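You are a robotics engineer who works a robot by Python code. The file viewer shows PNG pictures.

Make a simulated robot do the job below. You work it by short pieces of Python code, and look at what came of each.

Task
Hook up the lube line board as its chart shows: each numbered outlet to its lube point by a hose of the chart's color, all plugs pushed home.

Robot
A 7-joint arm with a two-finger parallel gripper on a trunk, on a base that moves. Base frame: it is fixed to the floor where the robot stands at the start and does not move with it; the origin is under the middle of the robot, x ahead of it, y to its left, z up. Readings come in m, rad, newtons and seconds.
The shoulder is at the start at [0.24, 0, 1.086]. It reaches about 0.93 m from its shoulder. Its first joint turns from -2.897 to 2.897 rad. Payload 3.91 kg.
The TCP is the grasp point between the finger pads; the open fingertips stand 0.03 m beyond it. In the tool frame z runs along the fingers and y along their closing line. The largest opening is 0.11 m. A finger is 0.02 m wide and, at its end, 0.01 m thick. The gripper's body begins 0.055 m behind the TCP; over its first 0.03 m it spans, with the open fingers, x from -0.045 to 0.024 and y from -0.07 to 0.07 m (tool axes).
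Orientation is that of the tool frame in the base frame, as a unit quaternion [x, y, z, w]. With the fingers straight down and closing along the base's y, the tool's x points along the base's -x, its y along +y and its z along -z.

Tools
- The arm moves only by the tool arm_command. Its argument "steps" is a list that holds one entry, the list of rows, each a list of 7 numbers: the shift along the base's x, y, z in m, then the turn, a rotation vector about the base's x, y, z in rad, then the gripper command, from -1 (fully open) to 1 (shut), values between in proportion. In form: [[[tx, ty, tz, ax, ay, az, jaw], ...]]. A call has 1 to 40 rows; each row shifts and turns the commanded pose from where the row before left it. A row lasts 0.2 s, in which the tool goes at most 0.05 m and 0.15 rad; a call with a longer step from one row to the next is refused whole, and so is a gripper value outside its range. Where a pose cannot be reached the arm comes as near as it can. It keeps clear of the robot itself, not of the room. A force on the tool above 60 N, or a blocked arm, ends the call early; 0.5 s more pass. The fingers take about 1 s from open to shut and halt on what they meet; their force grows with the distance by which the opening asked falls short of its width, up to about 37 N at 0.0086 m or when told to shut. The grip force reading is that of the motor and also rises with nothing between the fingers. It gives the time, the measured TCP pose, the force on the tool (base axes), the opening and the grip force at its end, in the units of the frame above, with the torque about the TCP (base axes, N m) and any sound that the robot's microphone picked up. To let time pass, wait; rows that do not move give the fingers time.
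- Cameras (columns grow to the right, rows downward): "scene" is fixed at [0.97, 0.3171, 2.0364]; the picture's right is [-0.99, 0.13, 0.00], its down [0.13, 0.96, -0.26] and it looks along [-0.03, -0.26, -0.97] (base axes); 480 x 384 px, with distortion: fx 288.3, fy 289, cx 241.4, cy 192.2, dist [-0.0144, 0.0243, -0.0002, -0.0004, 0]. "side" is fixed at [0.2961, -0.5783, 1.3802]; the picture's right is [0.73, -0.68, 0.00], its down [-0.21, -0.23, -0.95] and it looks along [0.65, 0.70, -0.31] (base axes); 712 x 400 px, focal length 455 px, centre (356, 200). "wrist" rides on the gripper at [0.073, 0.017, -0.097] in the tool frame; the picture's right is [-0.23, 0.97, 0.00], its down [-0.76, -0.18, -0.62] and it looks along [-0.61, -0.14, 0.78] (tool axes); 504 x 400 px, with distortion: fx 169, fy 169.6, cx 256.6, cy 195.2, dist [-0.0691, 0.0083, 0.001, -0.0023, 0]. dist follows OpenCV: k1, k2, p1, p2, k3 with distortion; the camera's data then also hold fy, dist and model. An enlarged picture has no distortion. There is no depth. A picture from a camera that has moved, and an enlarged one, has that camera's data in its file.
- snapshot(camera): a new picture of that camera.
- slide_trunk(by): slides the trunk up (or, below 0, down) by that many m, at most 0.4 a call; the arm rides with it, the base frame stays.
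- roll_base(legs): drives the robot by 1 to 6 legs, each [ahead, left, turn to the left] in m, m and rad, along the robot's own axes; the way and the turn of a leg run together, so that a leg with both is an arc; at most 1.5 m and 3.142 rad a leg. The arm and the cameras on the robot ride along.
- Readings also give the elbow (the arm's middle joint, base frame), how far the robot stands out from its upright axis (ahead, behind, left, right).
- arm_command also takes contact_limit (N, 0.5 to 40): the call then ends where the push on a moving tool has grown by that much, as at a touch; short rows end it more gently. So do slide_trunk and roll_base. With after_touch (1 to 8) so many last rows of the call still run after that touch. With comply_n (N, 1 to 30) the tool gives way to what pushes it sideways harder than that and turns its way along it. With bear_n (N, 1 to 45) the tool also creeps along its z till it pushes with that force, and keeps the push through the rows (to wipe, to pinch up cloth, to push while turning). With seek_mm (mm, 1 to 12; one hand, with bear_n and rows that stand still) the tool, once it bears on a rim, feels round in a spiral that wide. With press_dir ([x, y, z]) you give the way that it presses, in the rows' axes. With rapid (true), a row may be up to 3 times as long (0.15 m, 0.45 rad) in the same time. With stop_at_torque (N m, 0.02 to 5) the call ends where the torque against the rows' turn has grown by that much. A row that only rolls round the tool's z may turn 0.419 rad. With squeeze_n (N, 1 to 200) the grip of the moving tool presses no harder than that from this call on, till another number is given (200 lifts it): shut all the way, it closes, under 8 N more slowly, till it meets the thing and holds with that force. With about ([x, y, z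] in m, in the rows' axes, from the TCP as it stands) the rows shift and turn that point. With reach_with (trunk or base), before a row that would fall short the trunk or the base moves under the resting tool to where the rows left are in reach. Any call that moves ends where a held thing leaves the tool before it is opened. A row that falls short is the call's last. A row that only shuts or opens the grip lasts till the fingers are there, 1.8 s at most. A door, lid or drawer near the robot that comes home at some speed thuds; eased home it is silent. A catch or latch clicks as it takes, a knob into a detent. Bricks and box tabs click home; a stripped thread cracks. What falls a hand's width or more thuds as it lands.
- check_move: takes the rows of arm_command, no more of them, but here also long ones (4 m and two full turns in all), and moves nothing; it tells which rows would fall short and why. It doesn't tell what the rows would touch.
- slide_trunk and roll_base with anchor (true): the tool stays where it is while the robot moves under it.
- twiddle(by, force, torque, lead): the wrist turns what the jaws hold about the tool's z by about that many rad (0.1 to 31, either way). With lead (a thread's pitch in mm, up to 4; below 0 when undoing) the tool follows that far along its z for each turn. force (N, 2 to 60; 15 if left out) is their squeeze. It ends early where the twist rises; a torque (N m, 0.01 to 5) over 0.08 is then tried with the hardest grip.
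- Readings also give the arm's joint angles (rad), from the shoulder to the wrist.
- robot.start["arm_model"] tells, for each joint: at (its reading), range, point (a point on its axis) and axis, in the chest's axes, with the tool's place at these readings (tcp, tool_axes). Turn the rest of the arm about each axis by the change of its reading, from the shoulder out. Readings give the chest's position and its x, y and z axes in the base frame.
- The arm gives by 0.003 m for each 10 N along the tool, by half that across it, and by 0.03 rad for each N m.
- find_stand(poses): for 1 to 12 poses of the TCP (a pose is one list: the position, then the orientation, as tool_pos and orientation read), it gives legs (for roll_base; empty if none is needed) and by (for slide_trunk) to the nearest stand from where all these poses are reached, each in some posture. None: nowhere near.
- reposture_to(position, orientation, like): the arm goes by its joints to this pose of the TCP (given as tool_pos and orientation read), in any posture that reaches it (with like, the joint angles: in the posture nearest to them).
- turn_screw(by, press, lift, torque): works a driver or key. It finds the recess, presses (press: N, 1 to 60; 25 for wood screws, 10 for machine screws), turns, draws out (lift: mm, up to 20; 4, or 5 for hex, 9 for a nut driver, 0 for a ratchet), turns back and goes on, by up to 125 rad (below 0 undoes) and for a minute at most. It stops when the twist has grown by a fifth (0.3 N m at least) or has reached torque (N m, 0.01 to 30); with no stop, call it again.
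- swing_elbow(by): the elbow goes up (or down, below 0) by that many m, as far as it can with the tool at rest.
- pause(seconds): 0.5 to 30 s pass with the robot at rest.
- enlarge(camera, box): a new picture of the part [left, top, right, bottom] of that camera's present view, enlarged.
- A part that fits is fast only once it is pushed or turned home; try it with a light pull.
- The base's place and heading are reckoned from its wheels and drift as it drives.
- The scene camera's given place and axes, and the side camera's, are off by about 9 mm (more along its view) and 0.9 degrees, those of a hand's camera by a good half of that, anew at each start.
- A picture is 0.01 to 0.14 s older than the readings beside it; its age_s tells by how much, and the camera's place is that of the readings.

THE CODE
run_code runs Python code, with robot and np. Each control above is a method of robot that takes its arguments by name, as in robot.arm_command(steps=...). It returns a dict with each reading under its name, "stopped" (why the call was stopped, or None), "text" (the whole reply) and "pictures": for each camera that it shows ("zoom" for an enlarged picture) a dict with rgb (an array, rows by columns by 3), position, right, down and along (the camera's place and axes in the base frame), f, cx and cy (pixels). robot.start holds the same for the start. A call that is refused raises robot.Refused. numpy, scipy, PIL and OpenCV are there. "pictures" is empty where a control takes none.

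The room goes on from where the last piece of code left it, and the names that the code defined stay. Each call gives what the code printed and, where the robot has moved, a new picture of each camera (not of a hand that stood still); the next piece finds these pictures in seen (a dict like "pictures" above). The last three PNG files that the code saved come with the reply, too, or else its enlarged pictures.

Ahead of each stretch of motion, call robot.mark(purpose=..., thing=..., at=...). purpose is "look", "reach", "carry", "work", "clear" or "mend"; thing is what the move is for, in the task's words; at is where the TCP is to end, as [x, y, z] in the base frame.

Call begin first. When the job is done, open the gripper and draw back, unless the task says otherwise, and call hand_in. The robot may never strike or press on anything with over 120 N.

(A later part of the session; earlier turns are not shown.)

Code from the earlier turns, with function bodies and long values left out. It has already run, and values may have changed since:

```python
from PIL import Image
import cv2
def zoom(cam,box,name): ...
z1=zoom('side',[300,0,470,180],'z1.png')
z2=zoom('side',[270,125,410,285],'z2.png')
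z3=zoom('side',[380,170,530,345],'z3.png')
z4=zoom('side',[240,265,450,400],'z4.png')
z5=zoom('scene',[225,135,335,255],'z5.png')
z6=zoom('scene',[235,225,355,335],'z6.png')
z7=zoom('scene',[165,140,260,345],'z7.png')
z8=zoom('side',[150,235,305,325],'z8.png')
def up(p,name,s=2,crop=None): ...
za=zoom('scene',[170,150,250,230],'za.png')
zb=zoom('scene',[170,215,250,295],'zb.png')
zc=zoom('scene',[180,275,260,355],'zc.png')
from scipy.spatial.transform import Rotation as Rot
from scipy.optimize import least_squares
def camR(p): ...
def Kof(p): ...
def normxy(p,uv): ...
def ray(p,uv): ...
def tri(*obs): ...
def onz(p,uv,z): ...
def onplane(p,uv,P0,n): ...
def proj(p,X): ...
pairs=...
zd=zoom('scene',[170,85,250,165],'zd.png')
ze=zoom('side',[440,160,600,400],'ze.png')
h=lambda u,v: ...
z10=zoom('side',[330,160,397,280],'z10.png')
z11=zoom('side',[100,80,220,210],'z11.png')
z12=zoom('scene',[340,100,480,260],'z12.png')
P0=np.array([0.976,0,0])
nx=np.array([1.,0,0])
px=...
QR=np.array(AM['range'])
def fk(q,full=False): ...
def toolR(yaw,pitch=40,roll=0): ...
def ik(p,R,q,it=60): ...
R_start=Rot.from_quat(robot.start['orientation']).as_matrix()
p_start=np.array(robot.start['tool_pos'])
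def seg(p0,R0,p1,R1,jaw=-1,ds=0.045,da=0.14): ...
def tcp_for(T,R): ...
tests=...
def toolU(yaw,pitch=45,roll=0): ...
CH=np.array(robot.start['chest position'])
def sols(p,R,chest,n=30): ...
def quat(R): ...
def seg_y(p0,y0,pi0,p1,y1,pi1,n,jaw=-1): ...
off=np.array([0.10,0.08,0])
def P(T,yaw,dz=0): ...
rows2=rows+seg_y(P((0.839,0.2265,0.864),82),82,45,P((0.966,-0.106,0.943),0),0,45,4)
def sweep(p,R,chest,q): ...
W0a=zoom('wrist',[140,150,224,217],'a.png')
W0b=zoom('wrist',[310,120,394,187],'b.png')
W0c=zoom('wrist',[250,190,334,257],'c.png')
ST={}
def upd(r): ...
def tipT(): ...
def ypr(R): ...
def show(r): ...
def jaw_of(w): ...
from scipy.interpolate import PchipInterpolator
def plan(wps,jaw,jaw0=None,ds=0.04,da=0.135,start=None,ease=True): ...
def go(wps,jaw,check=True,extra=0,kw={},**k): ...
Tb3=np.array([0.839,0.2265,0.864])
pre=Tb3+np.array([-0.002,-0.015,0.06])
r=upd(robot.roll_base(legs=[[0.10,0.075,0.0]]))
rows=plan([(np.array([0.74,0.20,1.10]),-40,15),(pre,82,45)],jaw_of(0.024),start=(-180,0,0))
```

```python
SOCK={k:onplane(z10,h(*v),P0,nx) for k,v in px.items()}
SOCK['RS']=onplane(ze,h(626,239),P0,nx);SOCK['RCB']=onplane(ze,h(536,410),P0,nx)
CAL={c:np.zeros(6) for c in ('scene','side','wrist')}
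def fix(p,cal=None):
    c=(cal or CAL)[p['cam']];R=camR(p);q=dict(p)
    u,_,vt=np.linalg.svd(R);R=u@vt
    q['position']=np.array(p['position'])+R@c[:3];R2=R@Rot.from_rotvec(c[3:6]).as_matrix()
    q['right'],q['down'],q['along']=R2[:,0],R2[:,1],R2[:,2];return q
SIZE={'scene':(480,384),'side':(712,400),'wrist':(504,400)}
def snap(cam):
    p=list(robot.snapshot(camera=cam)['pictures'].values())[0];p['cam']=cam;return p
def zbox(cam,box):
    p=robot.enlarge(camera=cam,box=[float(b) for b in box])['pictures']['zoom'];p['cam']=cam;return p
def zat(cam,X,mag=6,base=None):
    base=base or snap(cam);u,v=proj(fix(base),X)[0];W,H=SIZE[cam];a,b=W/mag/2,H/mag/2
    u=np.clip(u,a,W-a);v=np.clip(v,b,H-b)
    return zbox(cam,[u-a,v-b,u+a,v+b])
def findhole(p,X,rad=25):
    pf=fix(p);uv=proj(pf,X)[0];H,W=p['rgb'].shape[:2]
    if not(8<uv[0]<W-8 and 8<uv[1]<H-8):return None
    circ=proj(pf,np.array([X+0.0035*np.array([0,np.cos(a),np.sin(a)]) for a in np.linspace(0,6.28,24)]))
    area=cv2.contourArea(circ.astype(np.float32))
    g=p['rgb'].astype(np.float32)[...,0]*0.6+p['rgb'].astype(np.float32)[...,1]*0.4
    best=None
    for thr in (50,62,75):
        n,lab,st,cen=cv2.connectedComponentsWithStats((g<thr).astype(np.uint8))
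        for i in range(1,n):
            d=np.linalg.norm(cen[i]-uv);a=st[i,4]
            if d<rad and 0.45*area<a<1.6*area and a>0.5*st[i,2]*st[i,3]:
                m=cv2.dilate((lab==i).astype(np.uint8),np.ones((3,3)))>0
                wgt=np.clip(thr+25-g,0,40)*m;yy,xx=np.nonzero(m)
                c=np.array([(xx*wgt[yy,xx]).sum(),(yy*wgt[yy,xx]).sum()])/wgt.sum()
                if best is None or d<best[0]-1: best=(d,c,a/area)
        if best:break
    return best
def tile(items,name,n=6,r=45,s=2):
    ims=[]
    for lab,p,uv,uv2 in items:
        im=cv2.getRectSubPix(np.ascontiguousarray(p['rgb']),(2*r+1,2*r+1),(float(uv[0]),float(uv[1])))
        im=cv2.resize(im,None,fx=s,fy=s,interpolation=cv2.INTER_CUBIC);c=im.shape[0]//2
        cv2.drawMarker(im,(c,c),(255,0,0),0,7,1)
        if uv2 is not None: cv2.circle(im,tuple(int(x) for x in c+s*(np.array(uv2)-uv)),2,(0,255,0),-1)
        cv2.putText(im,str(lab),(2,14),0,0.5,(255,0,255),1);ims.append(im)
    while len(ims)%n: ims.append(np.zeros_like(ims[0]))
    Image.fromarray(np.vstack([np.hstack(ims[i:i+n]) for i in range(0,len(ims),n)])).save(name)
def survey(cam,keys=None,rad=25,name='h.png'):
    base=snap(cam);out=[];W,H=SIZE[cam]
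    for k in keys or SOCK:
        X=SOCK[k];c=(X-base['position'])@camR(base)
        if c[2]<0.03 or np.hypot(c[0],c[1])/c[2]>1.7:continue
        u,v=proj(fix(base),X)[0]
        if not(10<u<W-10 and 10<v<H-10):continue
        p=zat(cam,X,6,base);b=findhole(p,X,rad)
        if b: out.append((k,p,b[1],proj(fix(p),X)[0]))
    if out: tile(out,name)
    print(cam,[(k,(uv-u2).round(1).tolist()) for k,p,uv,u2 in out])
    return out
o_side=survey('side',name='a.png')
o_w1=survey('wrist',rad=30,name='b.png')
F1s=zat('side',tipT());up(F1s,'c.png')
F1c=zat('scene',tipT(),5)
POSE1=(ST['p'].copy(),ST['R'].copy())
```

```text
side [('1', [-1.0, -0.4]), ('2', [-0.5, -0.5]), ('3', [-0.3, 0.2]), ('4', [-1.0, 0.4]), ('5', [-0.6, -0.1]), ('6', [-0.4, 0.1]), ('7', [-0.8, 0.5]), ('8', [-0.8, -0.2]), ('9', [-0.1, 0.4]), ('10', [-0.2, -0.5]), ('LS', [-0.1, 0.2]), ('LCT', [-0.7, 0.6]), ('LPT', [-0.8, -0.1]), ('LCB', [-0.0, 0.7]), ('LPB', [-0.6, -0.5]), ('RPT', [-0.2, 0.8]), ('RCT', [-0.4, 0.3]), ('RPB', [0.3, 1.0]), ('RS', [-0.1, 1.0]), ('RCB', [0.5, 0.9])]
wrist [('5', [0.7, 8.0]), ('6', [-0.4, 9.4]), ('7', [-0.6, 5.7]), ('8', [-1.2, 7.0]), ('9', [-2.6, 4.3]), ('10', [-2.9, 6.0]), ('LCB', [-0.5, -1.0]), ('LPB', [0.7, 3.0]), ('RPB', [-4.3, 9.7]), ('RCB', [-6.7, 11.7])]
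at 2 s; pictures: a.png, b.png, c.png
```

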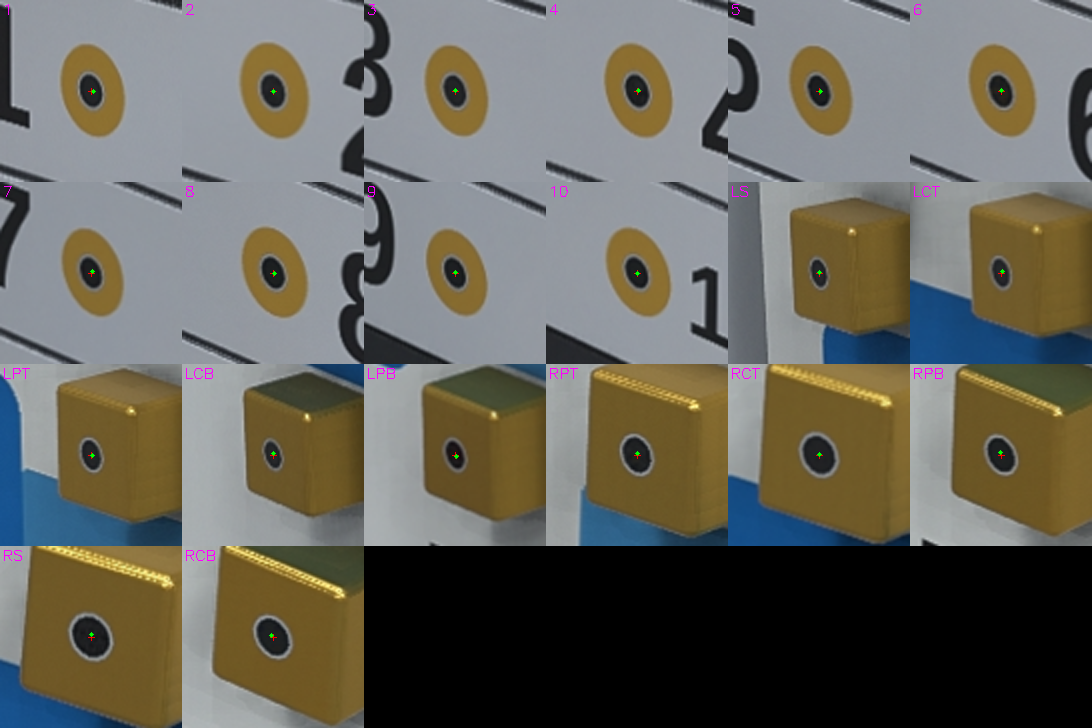

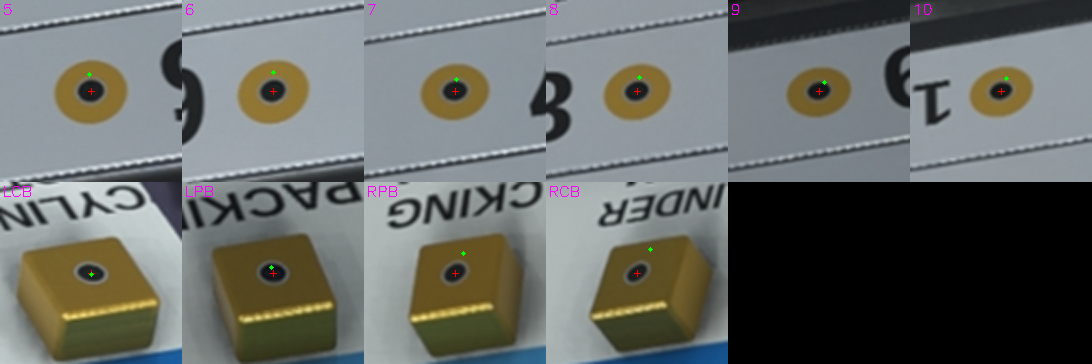

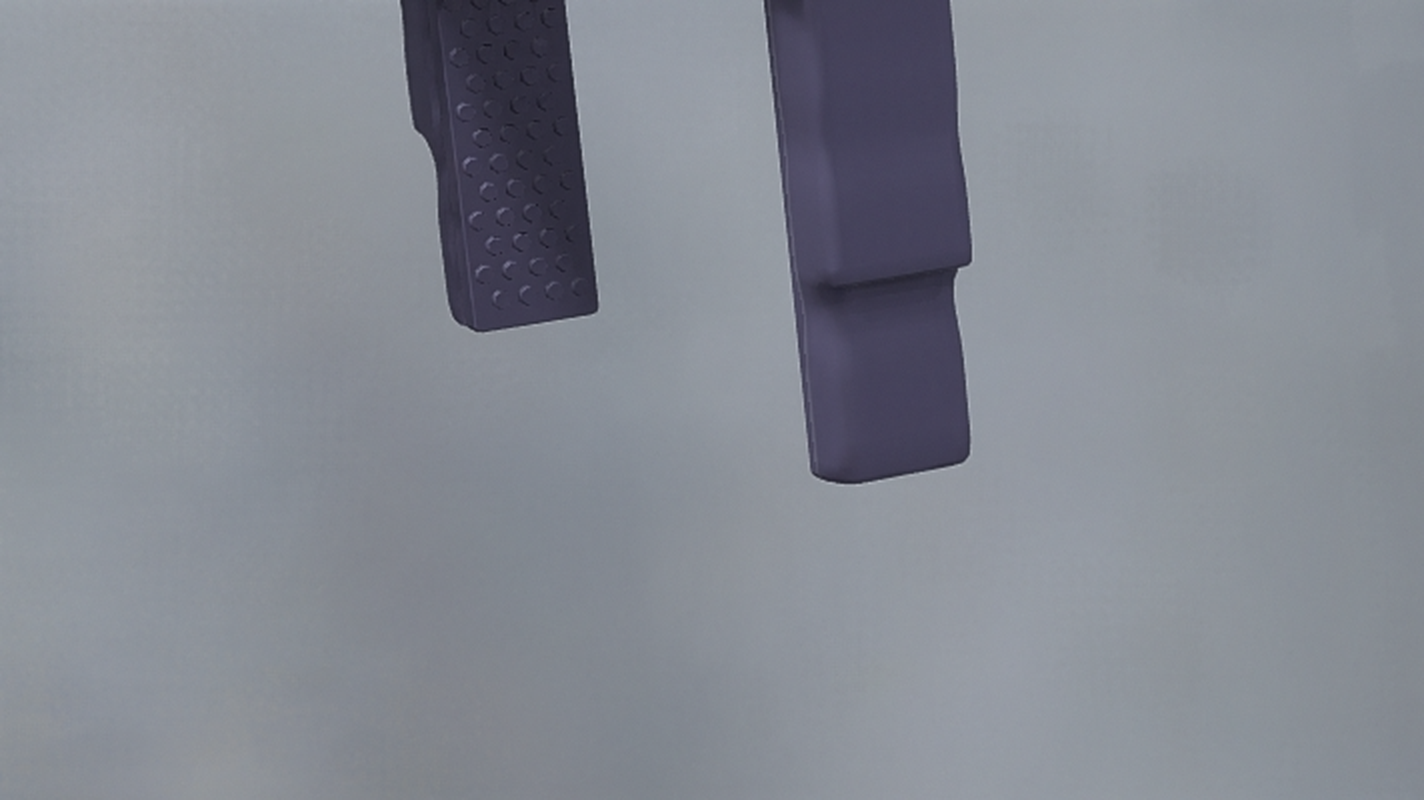

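```python
OBS=[]  # (name, picture-without-rgb, uv, sigma_px)
def meta(p): return {k:v for k,v in p.items() if k!='rgb'}
def addobs(out,sig=0.4):
    for k,p,uv,_ in out: OBS.append((k,meta(p),np.array(uv),sig))
addobs(o_side);addobs(o_w1)
mid=np.array([0.80,0.205,1.03])
r=go([(mid,15,35)],jaw_of(0.024),start=(-179.8,0,0))
if r:
    o_w2=survey('wrist',rad=60,name='b.png')
    F2w=zat('wrist',tipT(),4);up(F2w,'a.png')
    F2s=zat('side',tipT());up(F2s,'c.png');POSE2=(ST['p'].copy(),ST['R'].copy())
```

```text
t 7.1 stop None | T [0.8006 0.2038 1.0294] ypr [15.  35.   0.3] F [-0.2, 0.1, -0.2] M [-0.02, 0.01, -0.01] w 0.0242 gf 0.0
   q [-1.491, 1.895, 1.288, 2.276, 1.7, 1.3, -1.168] elbow [0.4043, 0.4123, 1.2113] chest [0.243, 0.0771, 1.0854] []
wrist [('9', [22.0, -55.0]), ('LCB', [-22.6, -44.7])]
at 7 s; pictures: scene, wrist, side, b.png, a.png, c.png
```

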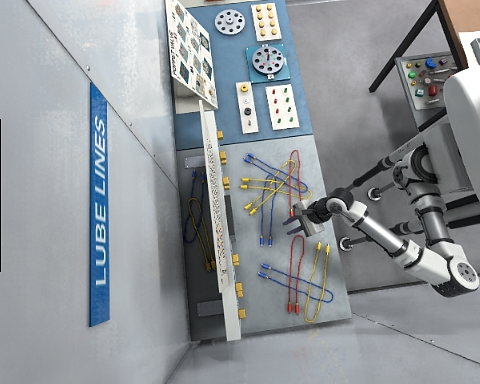

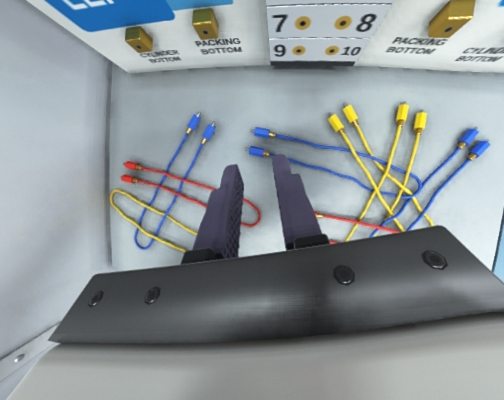

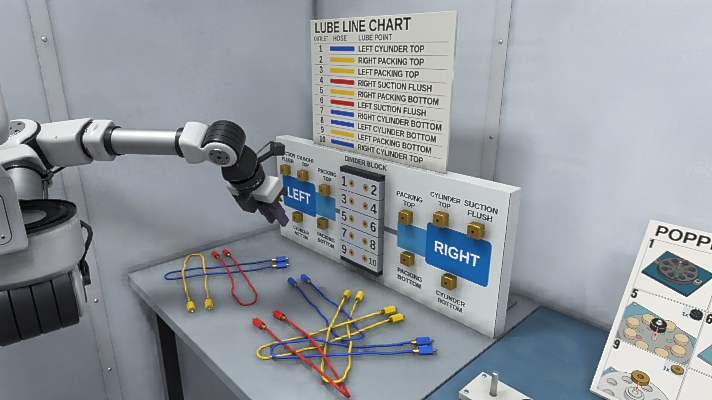

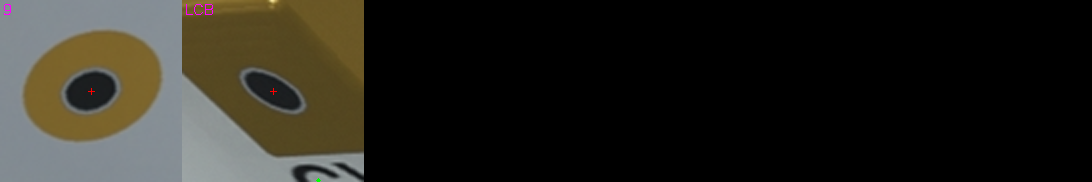

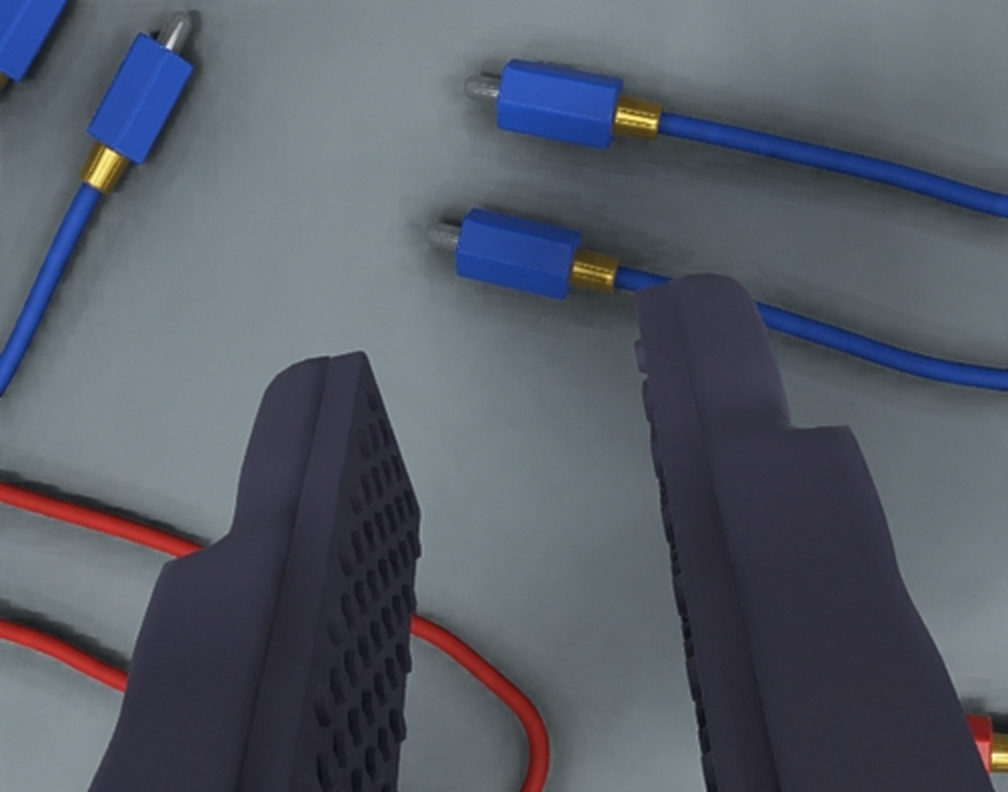

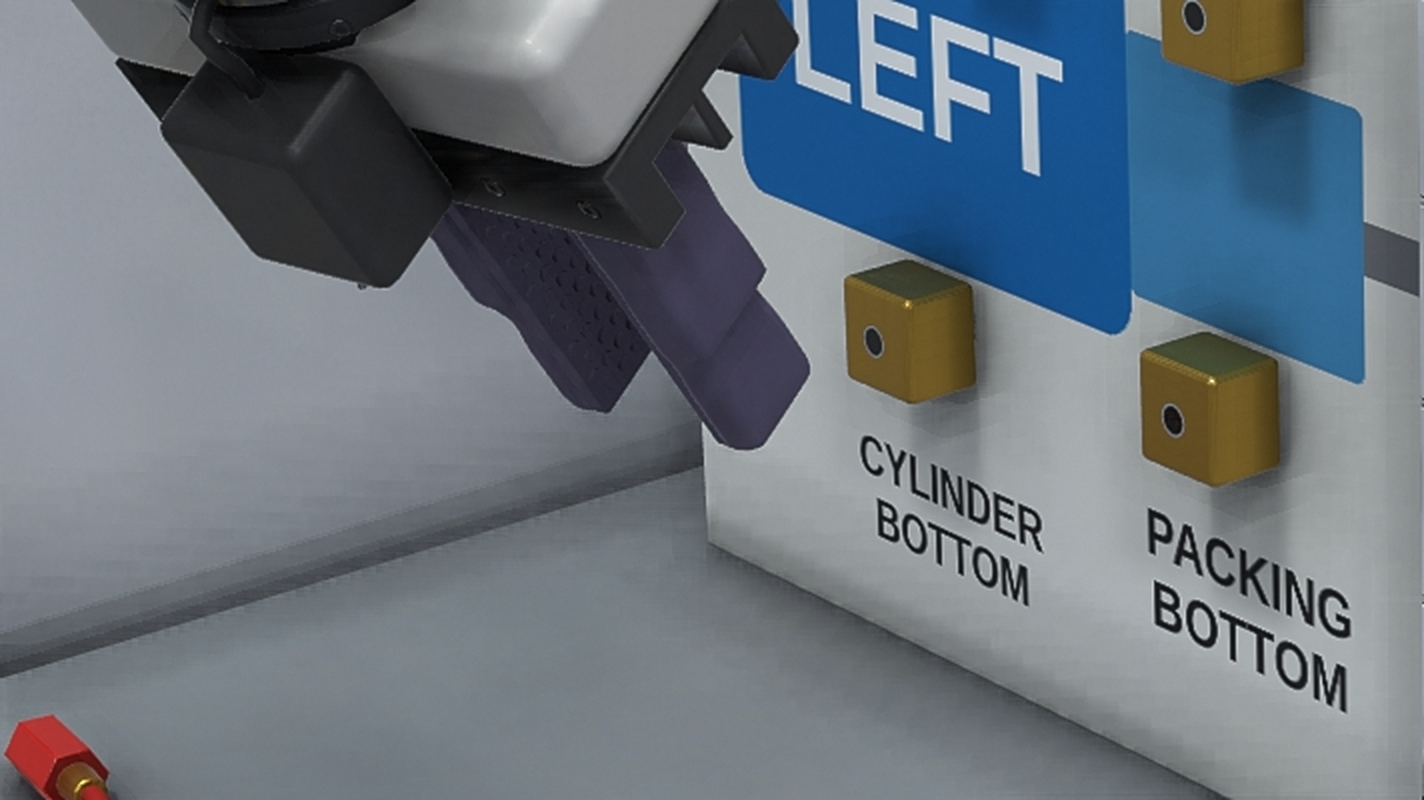

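```python
def cmask(rgb,col):
    f=rgb.astype(np.float32);R,G,B=f[...,0],f[...,1],f[...,2]
    if col=='b': return (B-R>45)&(B>1.35*G)
    if col=='r': return (R-G>50)&(R>2.0*G)
    if col=='y': return (G-B>55)&(G>0.70*R)&(B<0.55*G)
def findplug(p,X,col,rad=80):
    pf=fix(p);uv=proj(pf,X)[0];d=(X-pf['position'])@pf['along'];s=p['f']/d
    m=cmask(p['rgb'],col).astype(np.uint8);k=int(0.0095*s)|1
    mo=cv2.morphologyEx(m,cv2.MORPH_OPEN,cv2.getStructuringElement(cv2.MORPH_ELLIPSE,(k,k)))
    n,lab,st,cen=cv2.connectedComponentsWithStats(mo)
    if n<2:return None
    i=1+np.argmin(np.linalg.norm(cen[1:]-uv,axis=1))
    if np.linalg.norm(cen[i]-uv)>rad:return None
    k2=int(0.005*s)|1
    mm=(cv2.dilate((lab==i).astype(np.uint8),cv2.getStructuringElement(cv2.MORPH_ELLIPSE,(k2,k2)))&m)
    hull=cv2.convexHull(cv2.findNonZero(mm));M=cv2.moments(hull)
    return np.array([M['m10'],M['m01']])/M['m00'],hull[:,0]
PL={k:tri(*v)[0] for k,v in pairs.items() if k not in('boardTLfront','chartTL')}
def psurvey(cam,keys,name,rad=80):
    base=snap(cam);out=[]
    for k in keys:
        p=zat(cam,PL[k],6,base);b=findplug(p,PL[k],k[0],rad)
        if b is not None:
            pp=dict(p);pp['rgb']=cv2.polylines(p['rgb'].copy(),[b[1]],True,(255,255,255),1)
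            out.append((k,pp,b[0],proj(fix(p),PL[k])[0]))
    tile(out,name,r=70,s=1.5,n=6);return out
o_w2=survey('wrist',rad=110,name='h.png')
keys=['blueA1','blueA2','blue3','blue4','rL1','rL2','bL1','bL2']
p_w2=psurvey('wrist',keys,'a.png')
p_sc=psurvey('scene',keys+['red2'],'b.png')
p_sd=psurvey('side',keys+['red2'],'c.png')
ims=[np.array(Image.open(n)) for n in ('a.png','b.png','c.png')];Image.fromarray(np.vstack(ims)).save('d.png')
```

```text
wrist [('7', [25.1, -73.9]), ('8', [-26.5, 79.1]), ('9', [22.0, -55.0]), ('10', [31.2, -57.8]), ('LCB', [-22.6, -44.7]), ('LPB', [-7.0, -61.9])]
at 7 s; pictures: b.png, c.png, d.png
```

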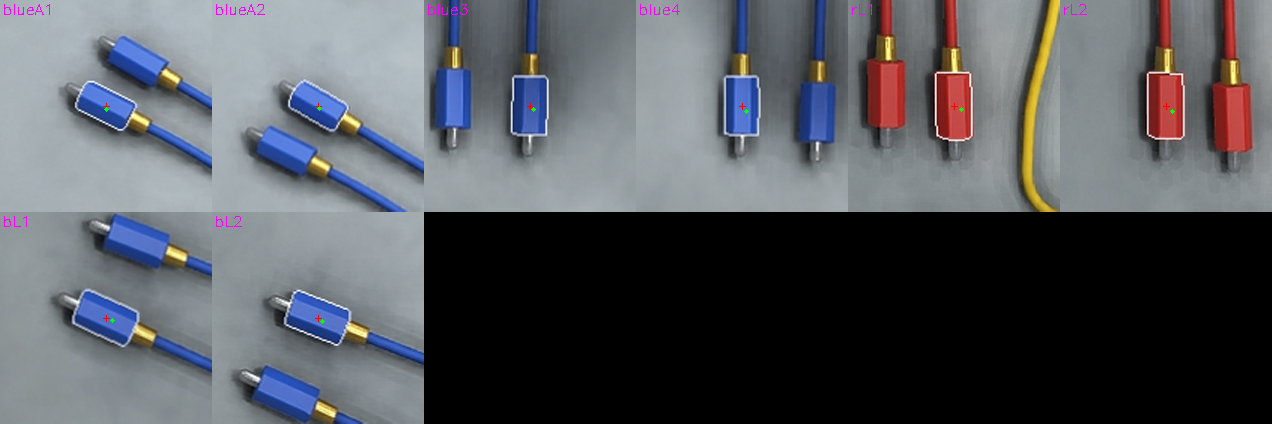

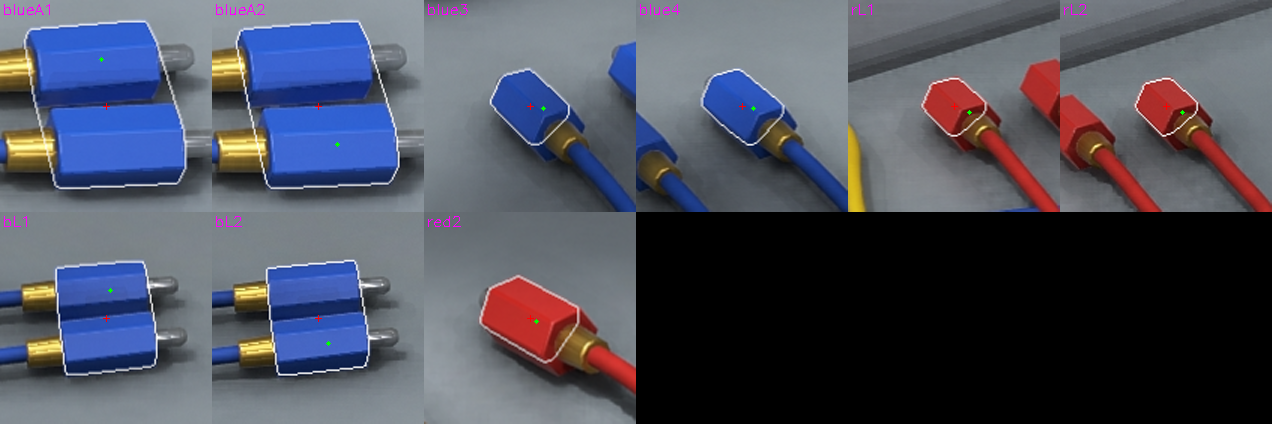

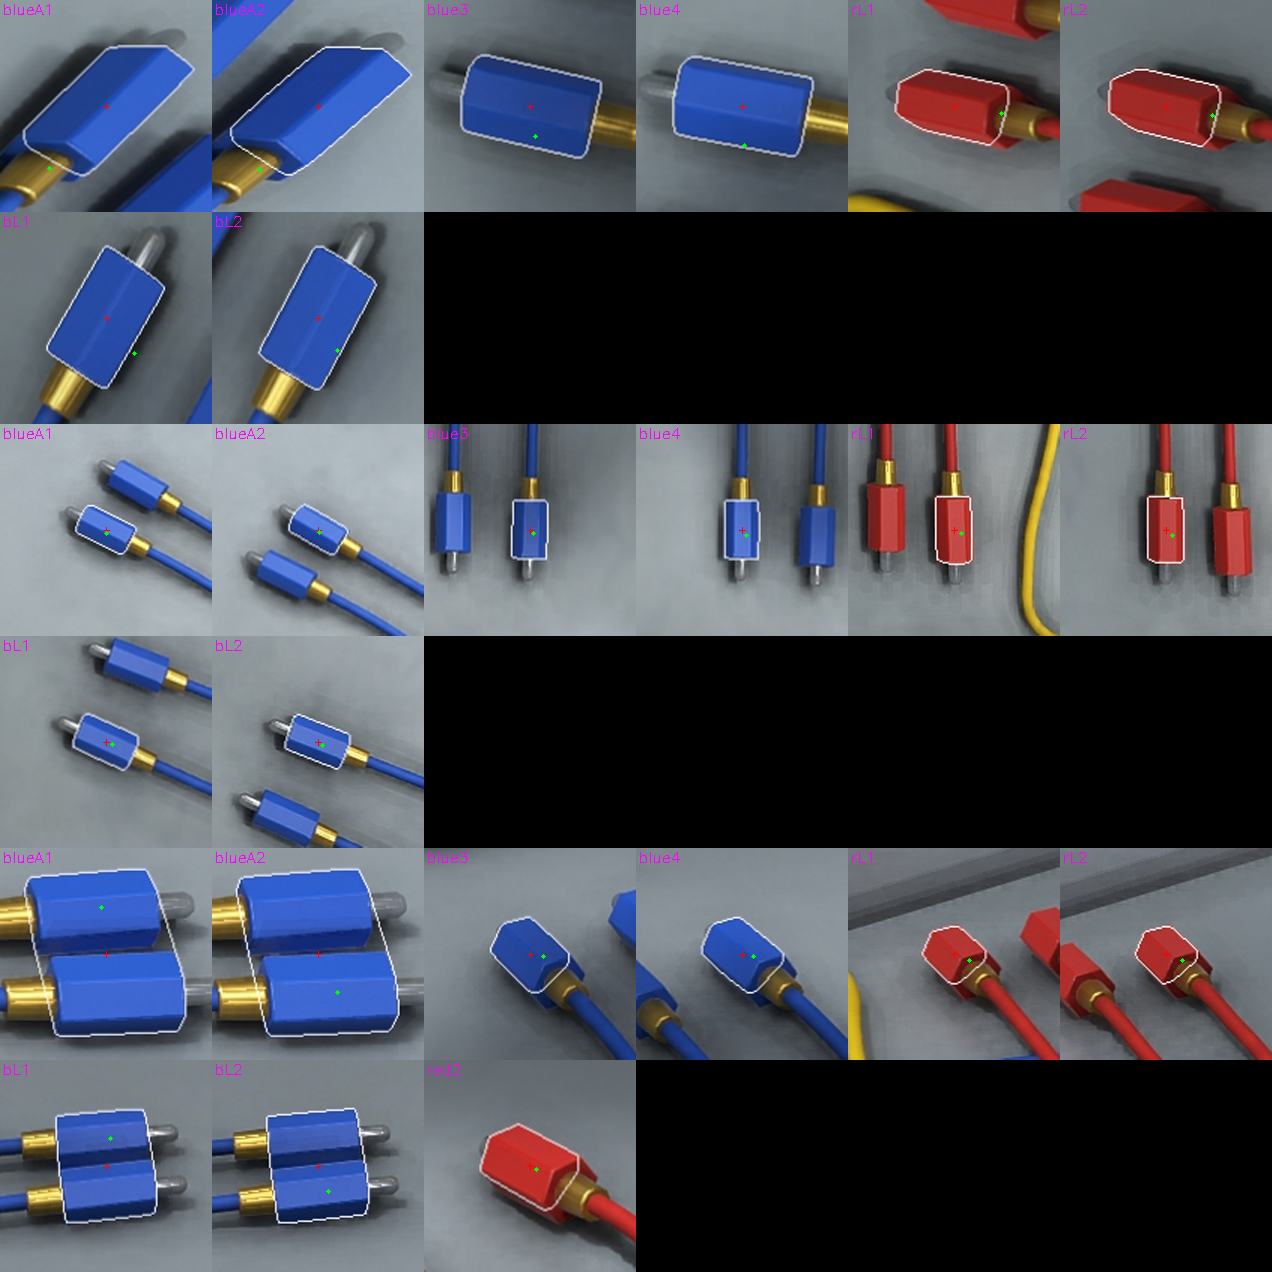

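```python
addobs([o for o in o_w2 if o[0]!='8'])
for k,p,uv,_ in p_w2:
    if k in('blue3','blue4','bL1','bL2'): OBS.append((k,meta(p),uv,1.0))
    elif k.startswith('blueA'): OBS.append((k,meta(p),uv,4.0))
for k,p,uv,_ in p_sc: OBS.append((k,meta(p),uv,0.7))
for p in (z1,z2,z3,z4,z8,z10,z11,ze):p['cam']='side'
for p in (z5,z6,z7,za,zb,zc,zd,z12):p['cam']='scene'
for p in (W0a,W0b,W0c):p['cam']='wrist'
for k in keys+['red2']: OBS.append((k,meta(pairs[k][0][0]),np.array(pairs[k][0][1],float),1.5))
for k,a in {'blkTR':((z10,h(819,113)),(za,h(673,431))),'blkTL':((z10,h(555,43)),(zb,h(718,185))),'brdTR':((zd,h(513,247)),(ze,h(752,110))),'chTR':((zd,h(396,142)),(z1,(516,24))),'chTL':pairs['chartTL'],'brdTL':pairs['boardTLfront']}.items():
    PL[k]=tri(*a)[0]
    for p,uv in a: OBS.append((k,meta(p),np.array(uv,float),2.0))
# finger corner observations: (picture, uv, sx, sy, width, tool pose, sigma)
CAMT=np.array([0.073,0.017,-0.097])
FOB=[(meta(W0a),h(549,309),1,-1,.1101,(p_start,R_start),2.5),(meta(W0a),h(680,531),-1,-1,.1101,(p_start,R_start),2.5),
(meta(W0b),h(247,304),1,1,.1101,(p_start,R_start),2.5),(meta(W0b),h(233,566),-1,1,.1101,(p_start,R_start),2.5),
(meta(F2w),h(364,350),1,-1,.0242,POSE2,2),(meta(F2w),h(636,290),1,1,.0242,POSE2,2),
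(meta(F1s),h(474,334),1,1,.1101,POSE1,2.5),(meta(F1s),h(600,313),-1,1,.1101,POSE1,2.5),(meta(F2s),h(610,414),-1,-1,.0242,POSE2,2.5)]
FING=np.array([0.011,0.001,0.03])
def BA(verbose=True):
    global FING
    names=sorted({o[0] for o in OBS});ix={n:i for i,n in enumerate(names)}
    views=sorted({tuple(o[1]['position']) for o in OBS if o[1]['cam']=='wrist'});vx={v:i for i,v in enumerate(views)}
    cams=['scene','side','wrist'];N=len(names);V=len(views)
    x0=np.r_[np.concatenate([CAL[c] for c in cams]),FING,np.concatenate([SOCK.get(n,PL.get(n)) for n in names]),np.zeros(6*V),0.976,0.0]
    def Rn(p):
        u,_,vt=np.linalg.svd(camR(p));return u@vt
    cR=np.array([Rn(o[1]) for o in OBS]);cP=np.array([o[1]['position'] for o in OBS]);ci=np.array([cams.index(o[1]['cam']) for o in OBS])
    vi=np.array([vx.get(tuple(o[1]['position']),-1) if o[1]['cam']=='wrist' else -1 for o in OBS]);pi=np.array([ix[o[0]] for o in OBS])
    nn=np.array([normxy(o[1],o[2]) for o in OBS]);ww=np.array([o[1]['f']/o[3] for o in OBS])
    si=[ix[n] for n in names if n in SOCK]
    def res(x,det=False):
        C=x[:18].reshape(3,6);fg=x[18:21];X=x[21:21+3*N].reshape(N,3);D=np.vstack([x[21+3*N:-2].reshape(V,6),np.zeros(6)])
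        c=C[ci]+D[vi]
        loc=np.einsum('nij,ni->nj',cR,X[pi]-cP)-c[:,:3];loc=Rot.from_rotvec(c[:,3:]).inv().apply(loc)
        r1=(loc[:,:2]/loc[:,2:]-nn)*ww[:,None]
        cal=dict(zip(cams,C));r2=[]
        for p,uv,sx,sy,w,(tp,tR),sg in FOB:
            r2.append((proj(fix(p,cal),tp+tR@np.array([sx*fg[0],sy*(w/2+fg[1]),fg[2]]))[0]-uv)/sg)
        pr=np.r_[(C[:2]/[.008,.008,.02,.012,.012,.012]).ravel(),C[2]/[.005,.005,.012,.008,.008,.008],(fg-[0.011,0.001,0.03])/[.002,.002,.0015],(D[:V]/[.0004,.0004,.0004,.001,.001,.001]).ravel()]
        pl=(X[si,0]-x[-2]-x[-1]*(X[si,1]-0.15))/0.0003
        if det:return r1,np.array(r2)
        return np.r_[r1.ravel(),np.ravel(r2),pr,pl]
    s=least_squares(res,x0,loss='soft_l1',f_scale=2.0,x_scale=0.001);x=s.x
    sd=np.sqrt(np.diag(np.linalg.inv(s.jac.T@s.jac)))
    for i,c in enumerate(cams): CAL[c]=x[6*i:6*i+6]
    FING=x[18:21];X=x[21:21+3*N].reshape(N,3)
    for n in names: (SOCK if n in SOCK else PL)[n]=X[ix[n]]
    r1,r2=res(x,True)
    if verbose:
        for i,c in enumerate(cams): print(c,CAL[c],'sd',sd[6*i:6*i+6])
        print('fing',FING,sd[18:21],'plane',x[-2:],sd[-2:],'rms',np.sqrt((r1**2).mean()),'fing res',r2.round(1).ravel())
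        print('bad',[(o[0],o[1]['cam'],r.round(1).tolist()) for o,r in zip(OBS,r1) if abs(r).max()>3])
        print('view shifts mm',(1000*x[21+3*N:-2].reshape(V,6)).round(1)[-4:])
    return {n:sd[21+3*ix[n]:24+3*ix[n]] for n in names}
sd=BA()
for k in SOCK: print(k,SOCK[k],sd[k])
for k in sd:
    if k in PL: print(k,PL[k],sd[k])
```

```text
scene [-0.0052  0.0021 -0.0009 -0.0027 -0.0009 -0.0123] sd [0.0048 0.0051 0.0039 0.0041 0.004  0.0035]
side [-0.0015 -0.0042 -0.006  -0.0051  0.0058 -0.0044] sd [0.0029 0.0024 0.0029 0.0021 0.0027 0.0019]
wrist [-0.0014 -0.0035  0.0149 -0.0066  0.005   0.0081] sd [0.0003 0.0009 0.0013 0.0016 0.0014 0.0025]
fing [0.0099 0.0014 0.0294] [0.0002 0.0005 0.0012] plane [ 0.9807 -0.0083] [0.0012 0.003 ] rms 0.2764117409769588 fing res [ 1.3 -0.4  1.2 -1.1  0.8 -0.4  0.9  0.1 -4.4  0.6 -3.4  0.4  0.1 -0.4 -0.3 -0.3 -1.   0.4]
bad []
view shifts mm [[-0.   0.1 -0.1 -0.2 -0.2  0.2]
 [-0.2  0.2  0.1 -0.2 -0.2 -0.1]]
1 [0.9806 0.1693 1.0886] [0.0012 0.0009 0.0014]
2 [0.9809 0.1233 1.0887] [0.0013 0.0009 0.0014]
3 [0.9806 0.1693 1.0445] [0.0012 0.0009 0.0014]
4 [0.9809 0.1232 1.0446] [0.0013 0.0009 0.0014]
5 [0.9805 0.1691 1.0004] [0.0012 0.0007 0.0015]
6 [0.9809 0.1231 1.0005] [0.0013 0.0007 0.0015]
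7 [0.9806 0.1692 0.9563] [0.0012 0.0007 0.0016]
8 [0.9809 0.1231 0.9563] [0.0013 0.0007 0.0016]
9 [0.9806 0.1691 0.9122] [0.0012 0.0006 0.0017]
10 [0.981  0.1231 0.9123] [0.0012 0.0007 0.0017]
LS [0.9782 0.4516 1.0651] [0.0014 0.0014 0.0015]
LCT [0.9789 0.3714 1.0652] [0.0013 0.0012 0.0015]
LPT [0.9796 0.2814 1.0454] [0.0012 0.001  0.0015]
LCB [0.9787 0.4014 0.9388] [0.0013 0.001  0.0017]
LPB [0.9796 0.2913 0.9511] [0.0012 0.0008 0.0016]
RPT [0.9819 0.011  1.0459] [0.0014 0.001  0.0015]
RCT [ 0.9826 -0.079   1.066 ] [0.0016 0.0012 0.0015]
RPB [0.982  0.0009 0.9516] [0.0014 0.0009 0.0017]
RS [ 0.9833 -0.1592  1.0662] [0.0018 0.0014 0.0015]
RCB [ 0.9829 -0.1093  0.9397] [0.0016 0.0012 0.0018]
bL1 [0.8941 0.3509 0.857 ] [0.0011 0.0009 0.0021]
bL2 [0.8759 0.3202 0.857 ] [0.001  0.0008 0.0021]
blkTL [0.9812 0.2109 1.1211] [0.0019 0.0017 0.002 ]
blkTR [0.9819 0.0813 1.1219] [0.002  0.0018 0.0019]
blue3 [0.8439 0.2282 0.8585] [0.0009 0.0006 0.0022]
blue4 [0.8773 0.2209 0.8585] [0.001  0.0006 0.0021]
blueA1 [ 0.892  -0.1311  0.8589] [0.0015 0.0015 0.002 ]
blueA2 [ 0.8738 -0.1526  0.8586] [0.0015 0.0015 0.002 ]
brdTL [0.9983 0.5066 1.1506] [0.0021 0.0021 0.0028]
brdTR [ 1.0043 -0.2142  1.1504] [0.0026 0.0025 0.0024]
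chTL [1.0162 0.3575 1.4519] [0.0027 0.0026 0.0026]
chTR [ 1.0196 -0.0647  1.4515] [0.0031 0.003  0.002 ]
rL1 [0.7798 0.4923 0.8576] [0.0012 0.0015 0.0022]
rL2 [0.8074 0.4841 0.8578] [0.0012 0.0014 0.0022]
red2 [0.8385 0.2897 0.7405] [ 95568.6195 152188.1873 112885.6943]
at 7 s; pictures: none, as the robot has not moved
```

```python
OBS=[o for o in OBS if o[0]!='red2'];PL['red2']=np.array([0.737,0.128,0.858])
DIM={'L':0.028,'R':0.0087}
def plugR(v): return Rot.from_euler('ZYX',[v[3],-v[4],v[5]],degrees=True).as_matrix()   # v: x,y,z,yaw,nose-up pitch,roll
def plugverts(v,L=None,Rr=None):
    L=L or DIM['L'];Rr=Rr or DIM['R'];a=np.arange(6)*np.pi/3
    loc=np.array([[s*L/2,Rr*np.cos(t),Rr*np.sin(t)] for s in(1,-1) for t in a])
    return loc@plugR(v).T+v[:3]
def cscore(rgb,col):
    f=cv2.GaussianBlur(rgb.astype(np.float32),(0,0),0.7);R,G,B=f[...,0],f[...,1],f[...,2];S=R+G+B+30
    if col=='b': return (B-R)/S-0.20
    if col=='r': return (R-G)/S-0.22
    if col=='y': return (G-B)/S-0.17
def edgepts(p,v,col,rng_mm=2.5):
    """search along the normals of the model outline for the colour edge"""
    pf=fix(p);V=proj(pf,plugverts(v));hull=cv2.convexHull(V.astype(np.float32),returnPoints=False)[:,0]
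    s=p['f']/((v[:3]-pf['position'])@pf['along']);sc=cscore(p['rgb'],col);c=V.mean(0);ax=plugR(v)[:,0]
    fe=proj(pf,np.array([v[:3]-ax*DIM['L']/2,v[:3]-ax*(DIM['L']/2+0.012),v[:3]+ax*DIM['L']/2,v[:3]+ax*(DIM['L']/2+0.008)]))
    def dseg(q,a,b):
        t=np.clip((q-a)@(b-a)/((b-a)@(b-a)+1e-9),0,1);return np.linalg.norm(q-a-t*(b-a))
    out=[];ts=np.arange(-rng_mm*s/1000,rng_mm*s/1000,0.5);H,W=sc.shape
    f=p['rgb'].astype(np.float32)
    for i in range(len(hull)):
        ia,ib=hull[i],hull[(i+1)%len(hull)];a,b=V[ia],V[ib];l=np.linalg.norm(b-a)
        if l<3:continue
        n=np.array([(b-a)[1],-(b-a)[0]])/l;n*=np.sign(n@(a-c))
        for t in np.linspace(0.12,0.88,max(2,int(l/s*1000/1.0))):
            q=a+t*(b-a)
            if dseg(q,fe[0],fe[1])<0.0055*s or dseg(q,fe[2],fe[3])<0.0035*s:continue
            Q=q+ts[:,None]*n
            if Q.min()<1 or Q[:,0].max()>W-2 or Q[:,1].max()>H-2:continue
            val=cv2.remap(sc,Q[:,:1].astype(np.float32),Q[:,1:].astype(np.float32),cv2.INTER_LINEAR)[:,0]
            j=np.nonzero((val[:-1]>0)&(val[1:]<=0))[0]
            if len(j)==0:continue
            j=j[np.argmin(abs(ts[j]))]
            lo,hi=val[min(len(val)-1,j+7)],val[max(0,j-7)];mid_=(lo+hi)/2
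            jj=np.nonzero((val[:-1]>mid_)&(val[1:]<=mid_))[0]
            if len(jj)==0:continue
            j=jj[np.argmin(abs(jj-j))];e=q+n*(ts[j]+0.5*(val[j]-mid_)/(val[j]-val[j+1]))
            o=np.clip(e+n*5,0,[W-1,H-1]);R_,G_,B_=f[int(o[1]),int(o[0])]
            if R_>=G_-1 and B_>G_+6 and B_>R_ and G_<110: continue   # a finger covers it
            out.append((ia,ib,e))
    return out
def fitplug(pics,v0,col,sig=(.01,.01,.01,20,10,20),dims=False,rngs=(5,3,1.5,1.0,0.8),prior=None):
    v=np.array(v0,float);prior=np.array(v0 if prior is None else prior,float);sig=np.array(sig,float);pfs=[fix(p) for p in pics]
    for rg in rngs:
        E=[edgepts(p,v,col,max(rg,3000*((v[:3]-pf['position'])@pf['along'])/p['f']*1.5)) for p,pf in zip(pics,pfs)]
        A=[(np.array([e[0] for e in es],int),np.array([e[1] for e in es],int),np.array([e[2] for e in es])) for es in E]
        def res(x):
            VV=plugverts(x[:6],*(x[6:] if dims else()));r=[]
            for pf,(ia,ib,e) in zip(pfs,A):
                if len(ia)==0:continue
                V=proj(pf,VV);d=V[ib]-V[ia];d/=np.linalg.norm(d,axis=1)[:,None];u=e-V[ia]
                r.append((u[:,0]*d[:,1]-u[:,1]*d[:,0])/0.8)
            return np.r_[np.concatenate(r) if r else [],(x[:6]-prior)/sig]
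        x0=np.r_[v,DIM['L'],DIM['R']] if dims else v
        s=least_squares(res,x0,loss='soft_l1',x_scale=[.001]*3+[3.]*3+[.001]*(2*dims));v=s.x[:6]
        if dims: DIM['L'],DIM['R']=s.x[6:]
    sd=np.sqrt(np.diag(np.linalg.inv(s.jac.T@s.jac)))
    return v,sd,E,float(np.sqrt(np.mean(s.fun[:-6]**2))) if len(s.fun)>6 else 99
PIN=0.009
def drawplug(p,v,E=None,s=2,half=None,extra=None):
    pf=fix(p);im=cv2.resize(p['rgb'],None,fx=s,fy=s,interpolation=cv2.INTER_CUBIC);g=lambda q:tuple(int(round(x)) for x in (np.array(q)+0.5)*s-0.5)
    V=proj(pf,plugverts(v));hull=cv2.convexHull(V.astype(np.float32))[:,0]
    for i in range(len(hull)): cv2.line(im,g(hull[i]),g(hull[i-1]),(255,255,255),1)
    for e in E or []: cv2.circle(im,g(e[2]),1,(255,0,255),-1)
    tip=proj(pf,v[:3]+plugR(v)[:,0]*(DIM['L']/2+PIN))[0];cv2.drawMarker(im,g(tip),(0,255,0),0,9,1)
    for X in extra if extra is not None else []: cv2.drawMarker(im,g(proj(pf,X)[0]),(0,255,255),1,9,1)
    if half:
        c=g(V.mean(0));im=cv2.getRectSubPix(im,(2*half,2*half),(float(c[0]),float(c[1])))
    return im
ims=[]
for k,yaw in (('blue3',82),('blue4',82),('bL1',-30),('bL2',-30)):
    pics=[[o for o in L if o[0]==k][0] for L in (p_w2,)]
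    pics=[zat('wrist',PL[k]),zat('scene',PL[k]),zat('side',PL[k])]
    v,sd,E,rms=fitplug(pics,np.r_[PL[k],yaw,0,0],k[0],dims=True)
    print(k,v,sd,rms,DIM)
    ims.append(np.hstack([drawplug(p,v,e,2,150) for p,e in zip(pics,E)]))
Image.fromarray(np.vstack(ims)).save('a.png')
```

```text
blue3 [ 0.8443  0.228   0.8567 79.6385 -0.1609 -3.0211] [0.     0.0001 0.0001 0.3254 0.67   0.8819 0.0002 0.    ] 0.4860141436072703 {'L': np.float64(0.02551747562363638), 'R': np.float64(0.007861546002133799)}
blue4 [ 0.8778  0.2207  0.8571 81.1283 -0.195  -3.9181] [0.     0.0001 0.0001 0.3347 0.6595 0.8158 0.0001 0.    ] 0.40463140084941235 {'L': np.float64(0.025503485118478116), 'R': np.float64(0.00779741215935443)}
bL1 [  0.8942   0.3508   0.8565 -30.4608  -0.3459  -2.6864] [0.0001 0.0001 0.0001 0.4731 0.6346 0.9724 0.0001 0.0001] 0.4621643717667848 {'L': np.float64(0.026071400145420934), 'R': np.float64(0.007931627184700415)}
bL2 [  0.8759   0.3202   0.8567 -27.5276  -0.3815   5.0853] [0.0001 0.0001 0.0001 0.4595 0.6926 1.1218 0.0001 0.0001] 0.5790018118020915 {'L': np.float64(0.025923898612203823), 'R': np.float64(0.007789235164113913)}
at 7 s; pictures: a.png
```

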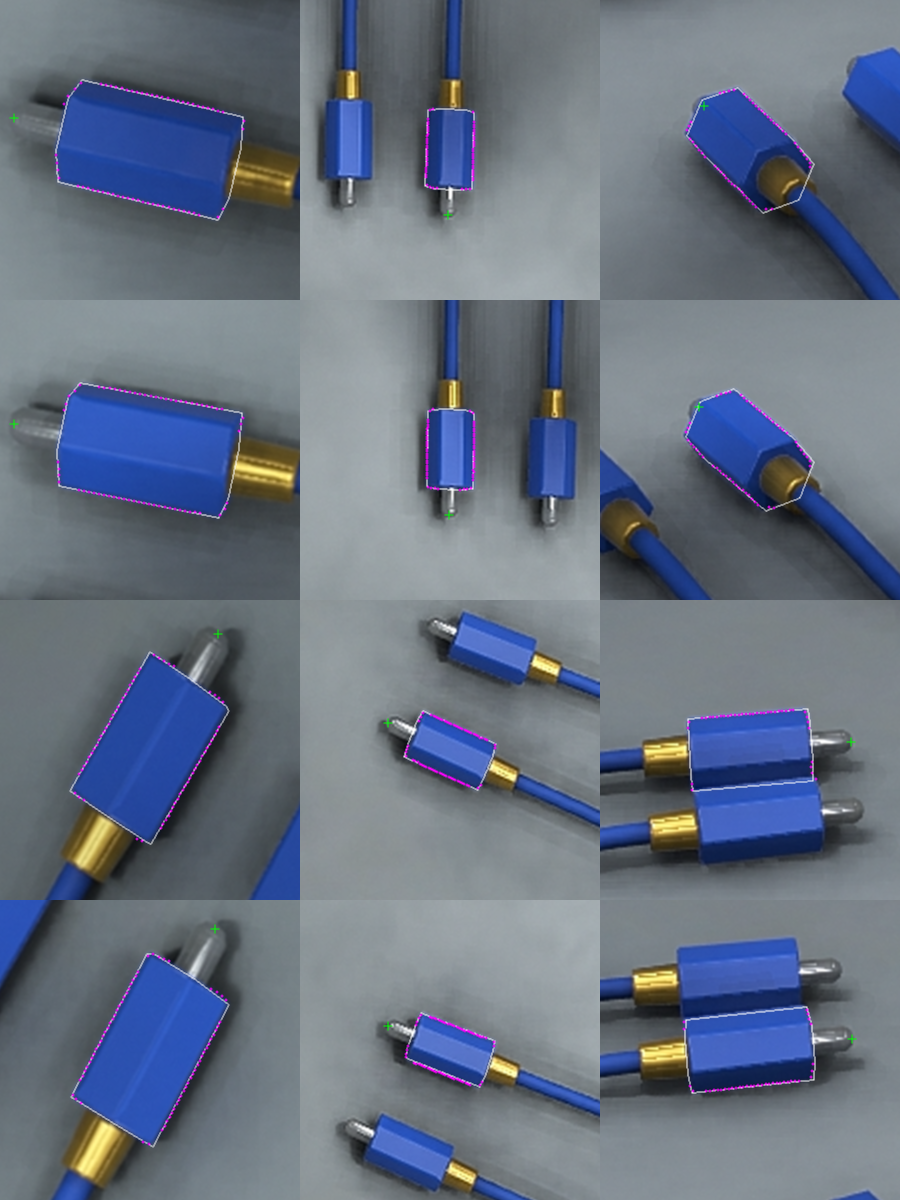

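```python
DIM.update(L=0.026,R=0.008);PIN=0.010
def axis(yaw): return np.array([np.cos(np.radians(yaw)),np.sin(np.radians(yaw)),0])
def graspT(v,dz=0.0015,s=0.0035): return v[:3]+axis(v[3])*s+[0,0,dz]
def look(v0,col,cams=('wrist','scene','side'),name='a.png',sig=(.01,.01,.002,20,5,15),half=(260,260,260),**k):
    pics=[zat(c,v0[:3]) for c in cams]
    v,sd,E,rms=fitplug(pics,v0,col,sig=sig,**k)
    print('plug',v.round(4),'sd',sd.round(4),'rms',round(rms,2),[len(e) for e in E])
    Image.fromarray(np.hstack([drawplug(p,v,e,2,half[0]) for p,e in zip(pics,E)])).save(name)
    return v,pics
v=np.array([0.8443,0.228,0.857,80,0,0])
pre=graspT(v)+[0,0,0.03]-0.006*axis(80)
robot.mark(purpose='reach',thing='plug of a blue hose',at=list(tcp_for(graspT(v),toolU(80))))
r=go([(np.array([0.832,0.213,0.95]),62,43),(pre,80,45)],jaw_of(0.024))
if r:
    o_w3=survey('wrist',rad=25,name='b.png')
    v,pics=look(v,'b')
```

```text
t 9.4 stop None | T [0.842  0.2289 0.8889] ypr [80.1 45.1 -0.1] F [0.3, 0.1, -1.1] M [-0.02, 0.0, -0.05] w 0.0242 gf 0.0
   q [-0.881, 1.843, 1.85, 1.922, 1.936, 1.805, -2.398] elbow [0.5921, 0.3241, 1.1728] chest [0.2421, 0.0766, 1.0846] []
wrist []
plug [ 0.8439  0.2286  0.8573 79.7649 -0.216  -6.3184] sd [0.     0.0001 0.0001 0.1881 0.5777 0.6094] rms 1.05 [62, 47, 51]
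at 9 s; pictures: scene, wrist, side, a.png
```

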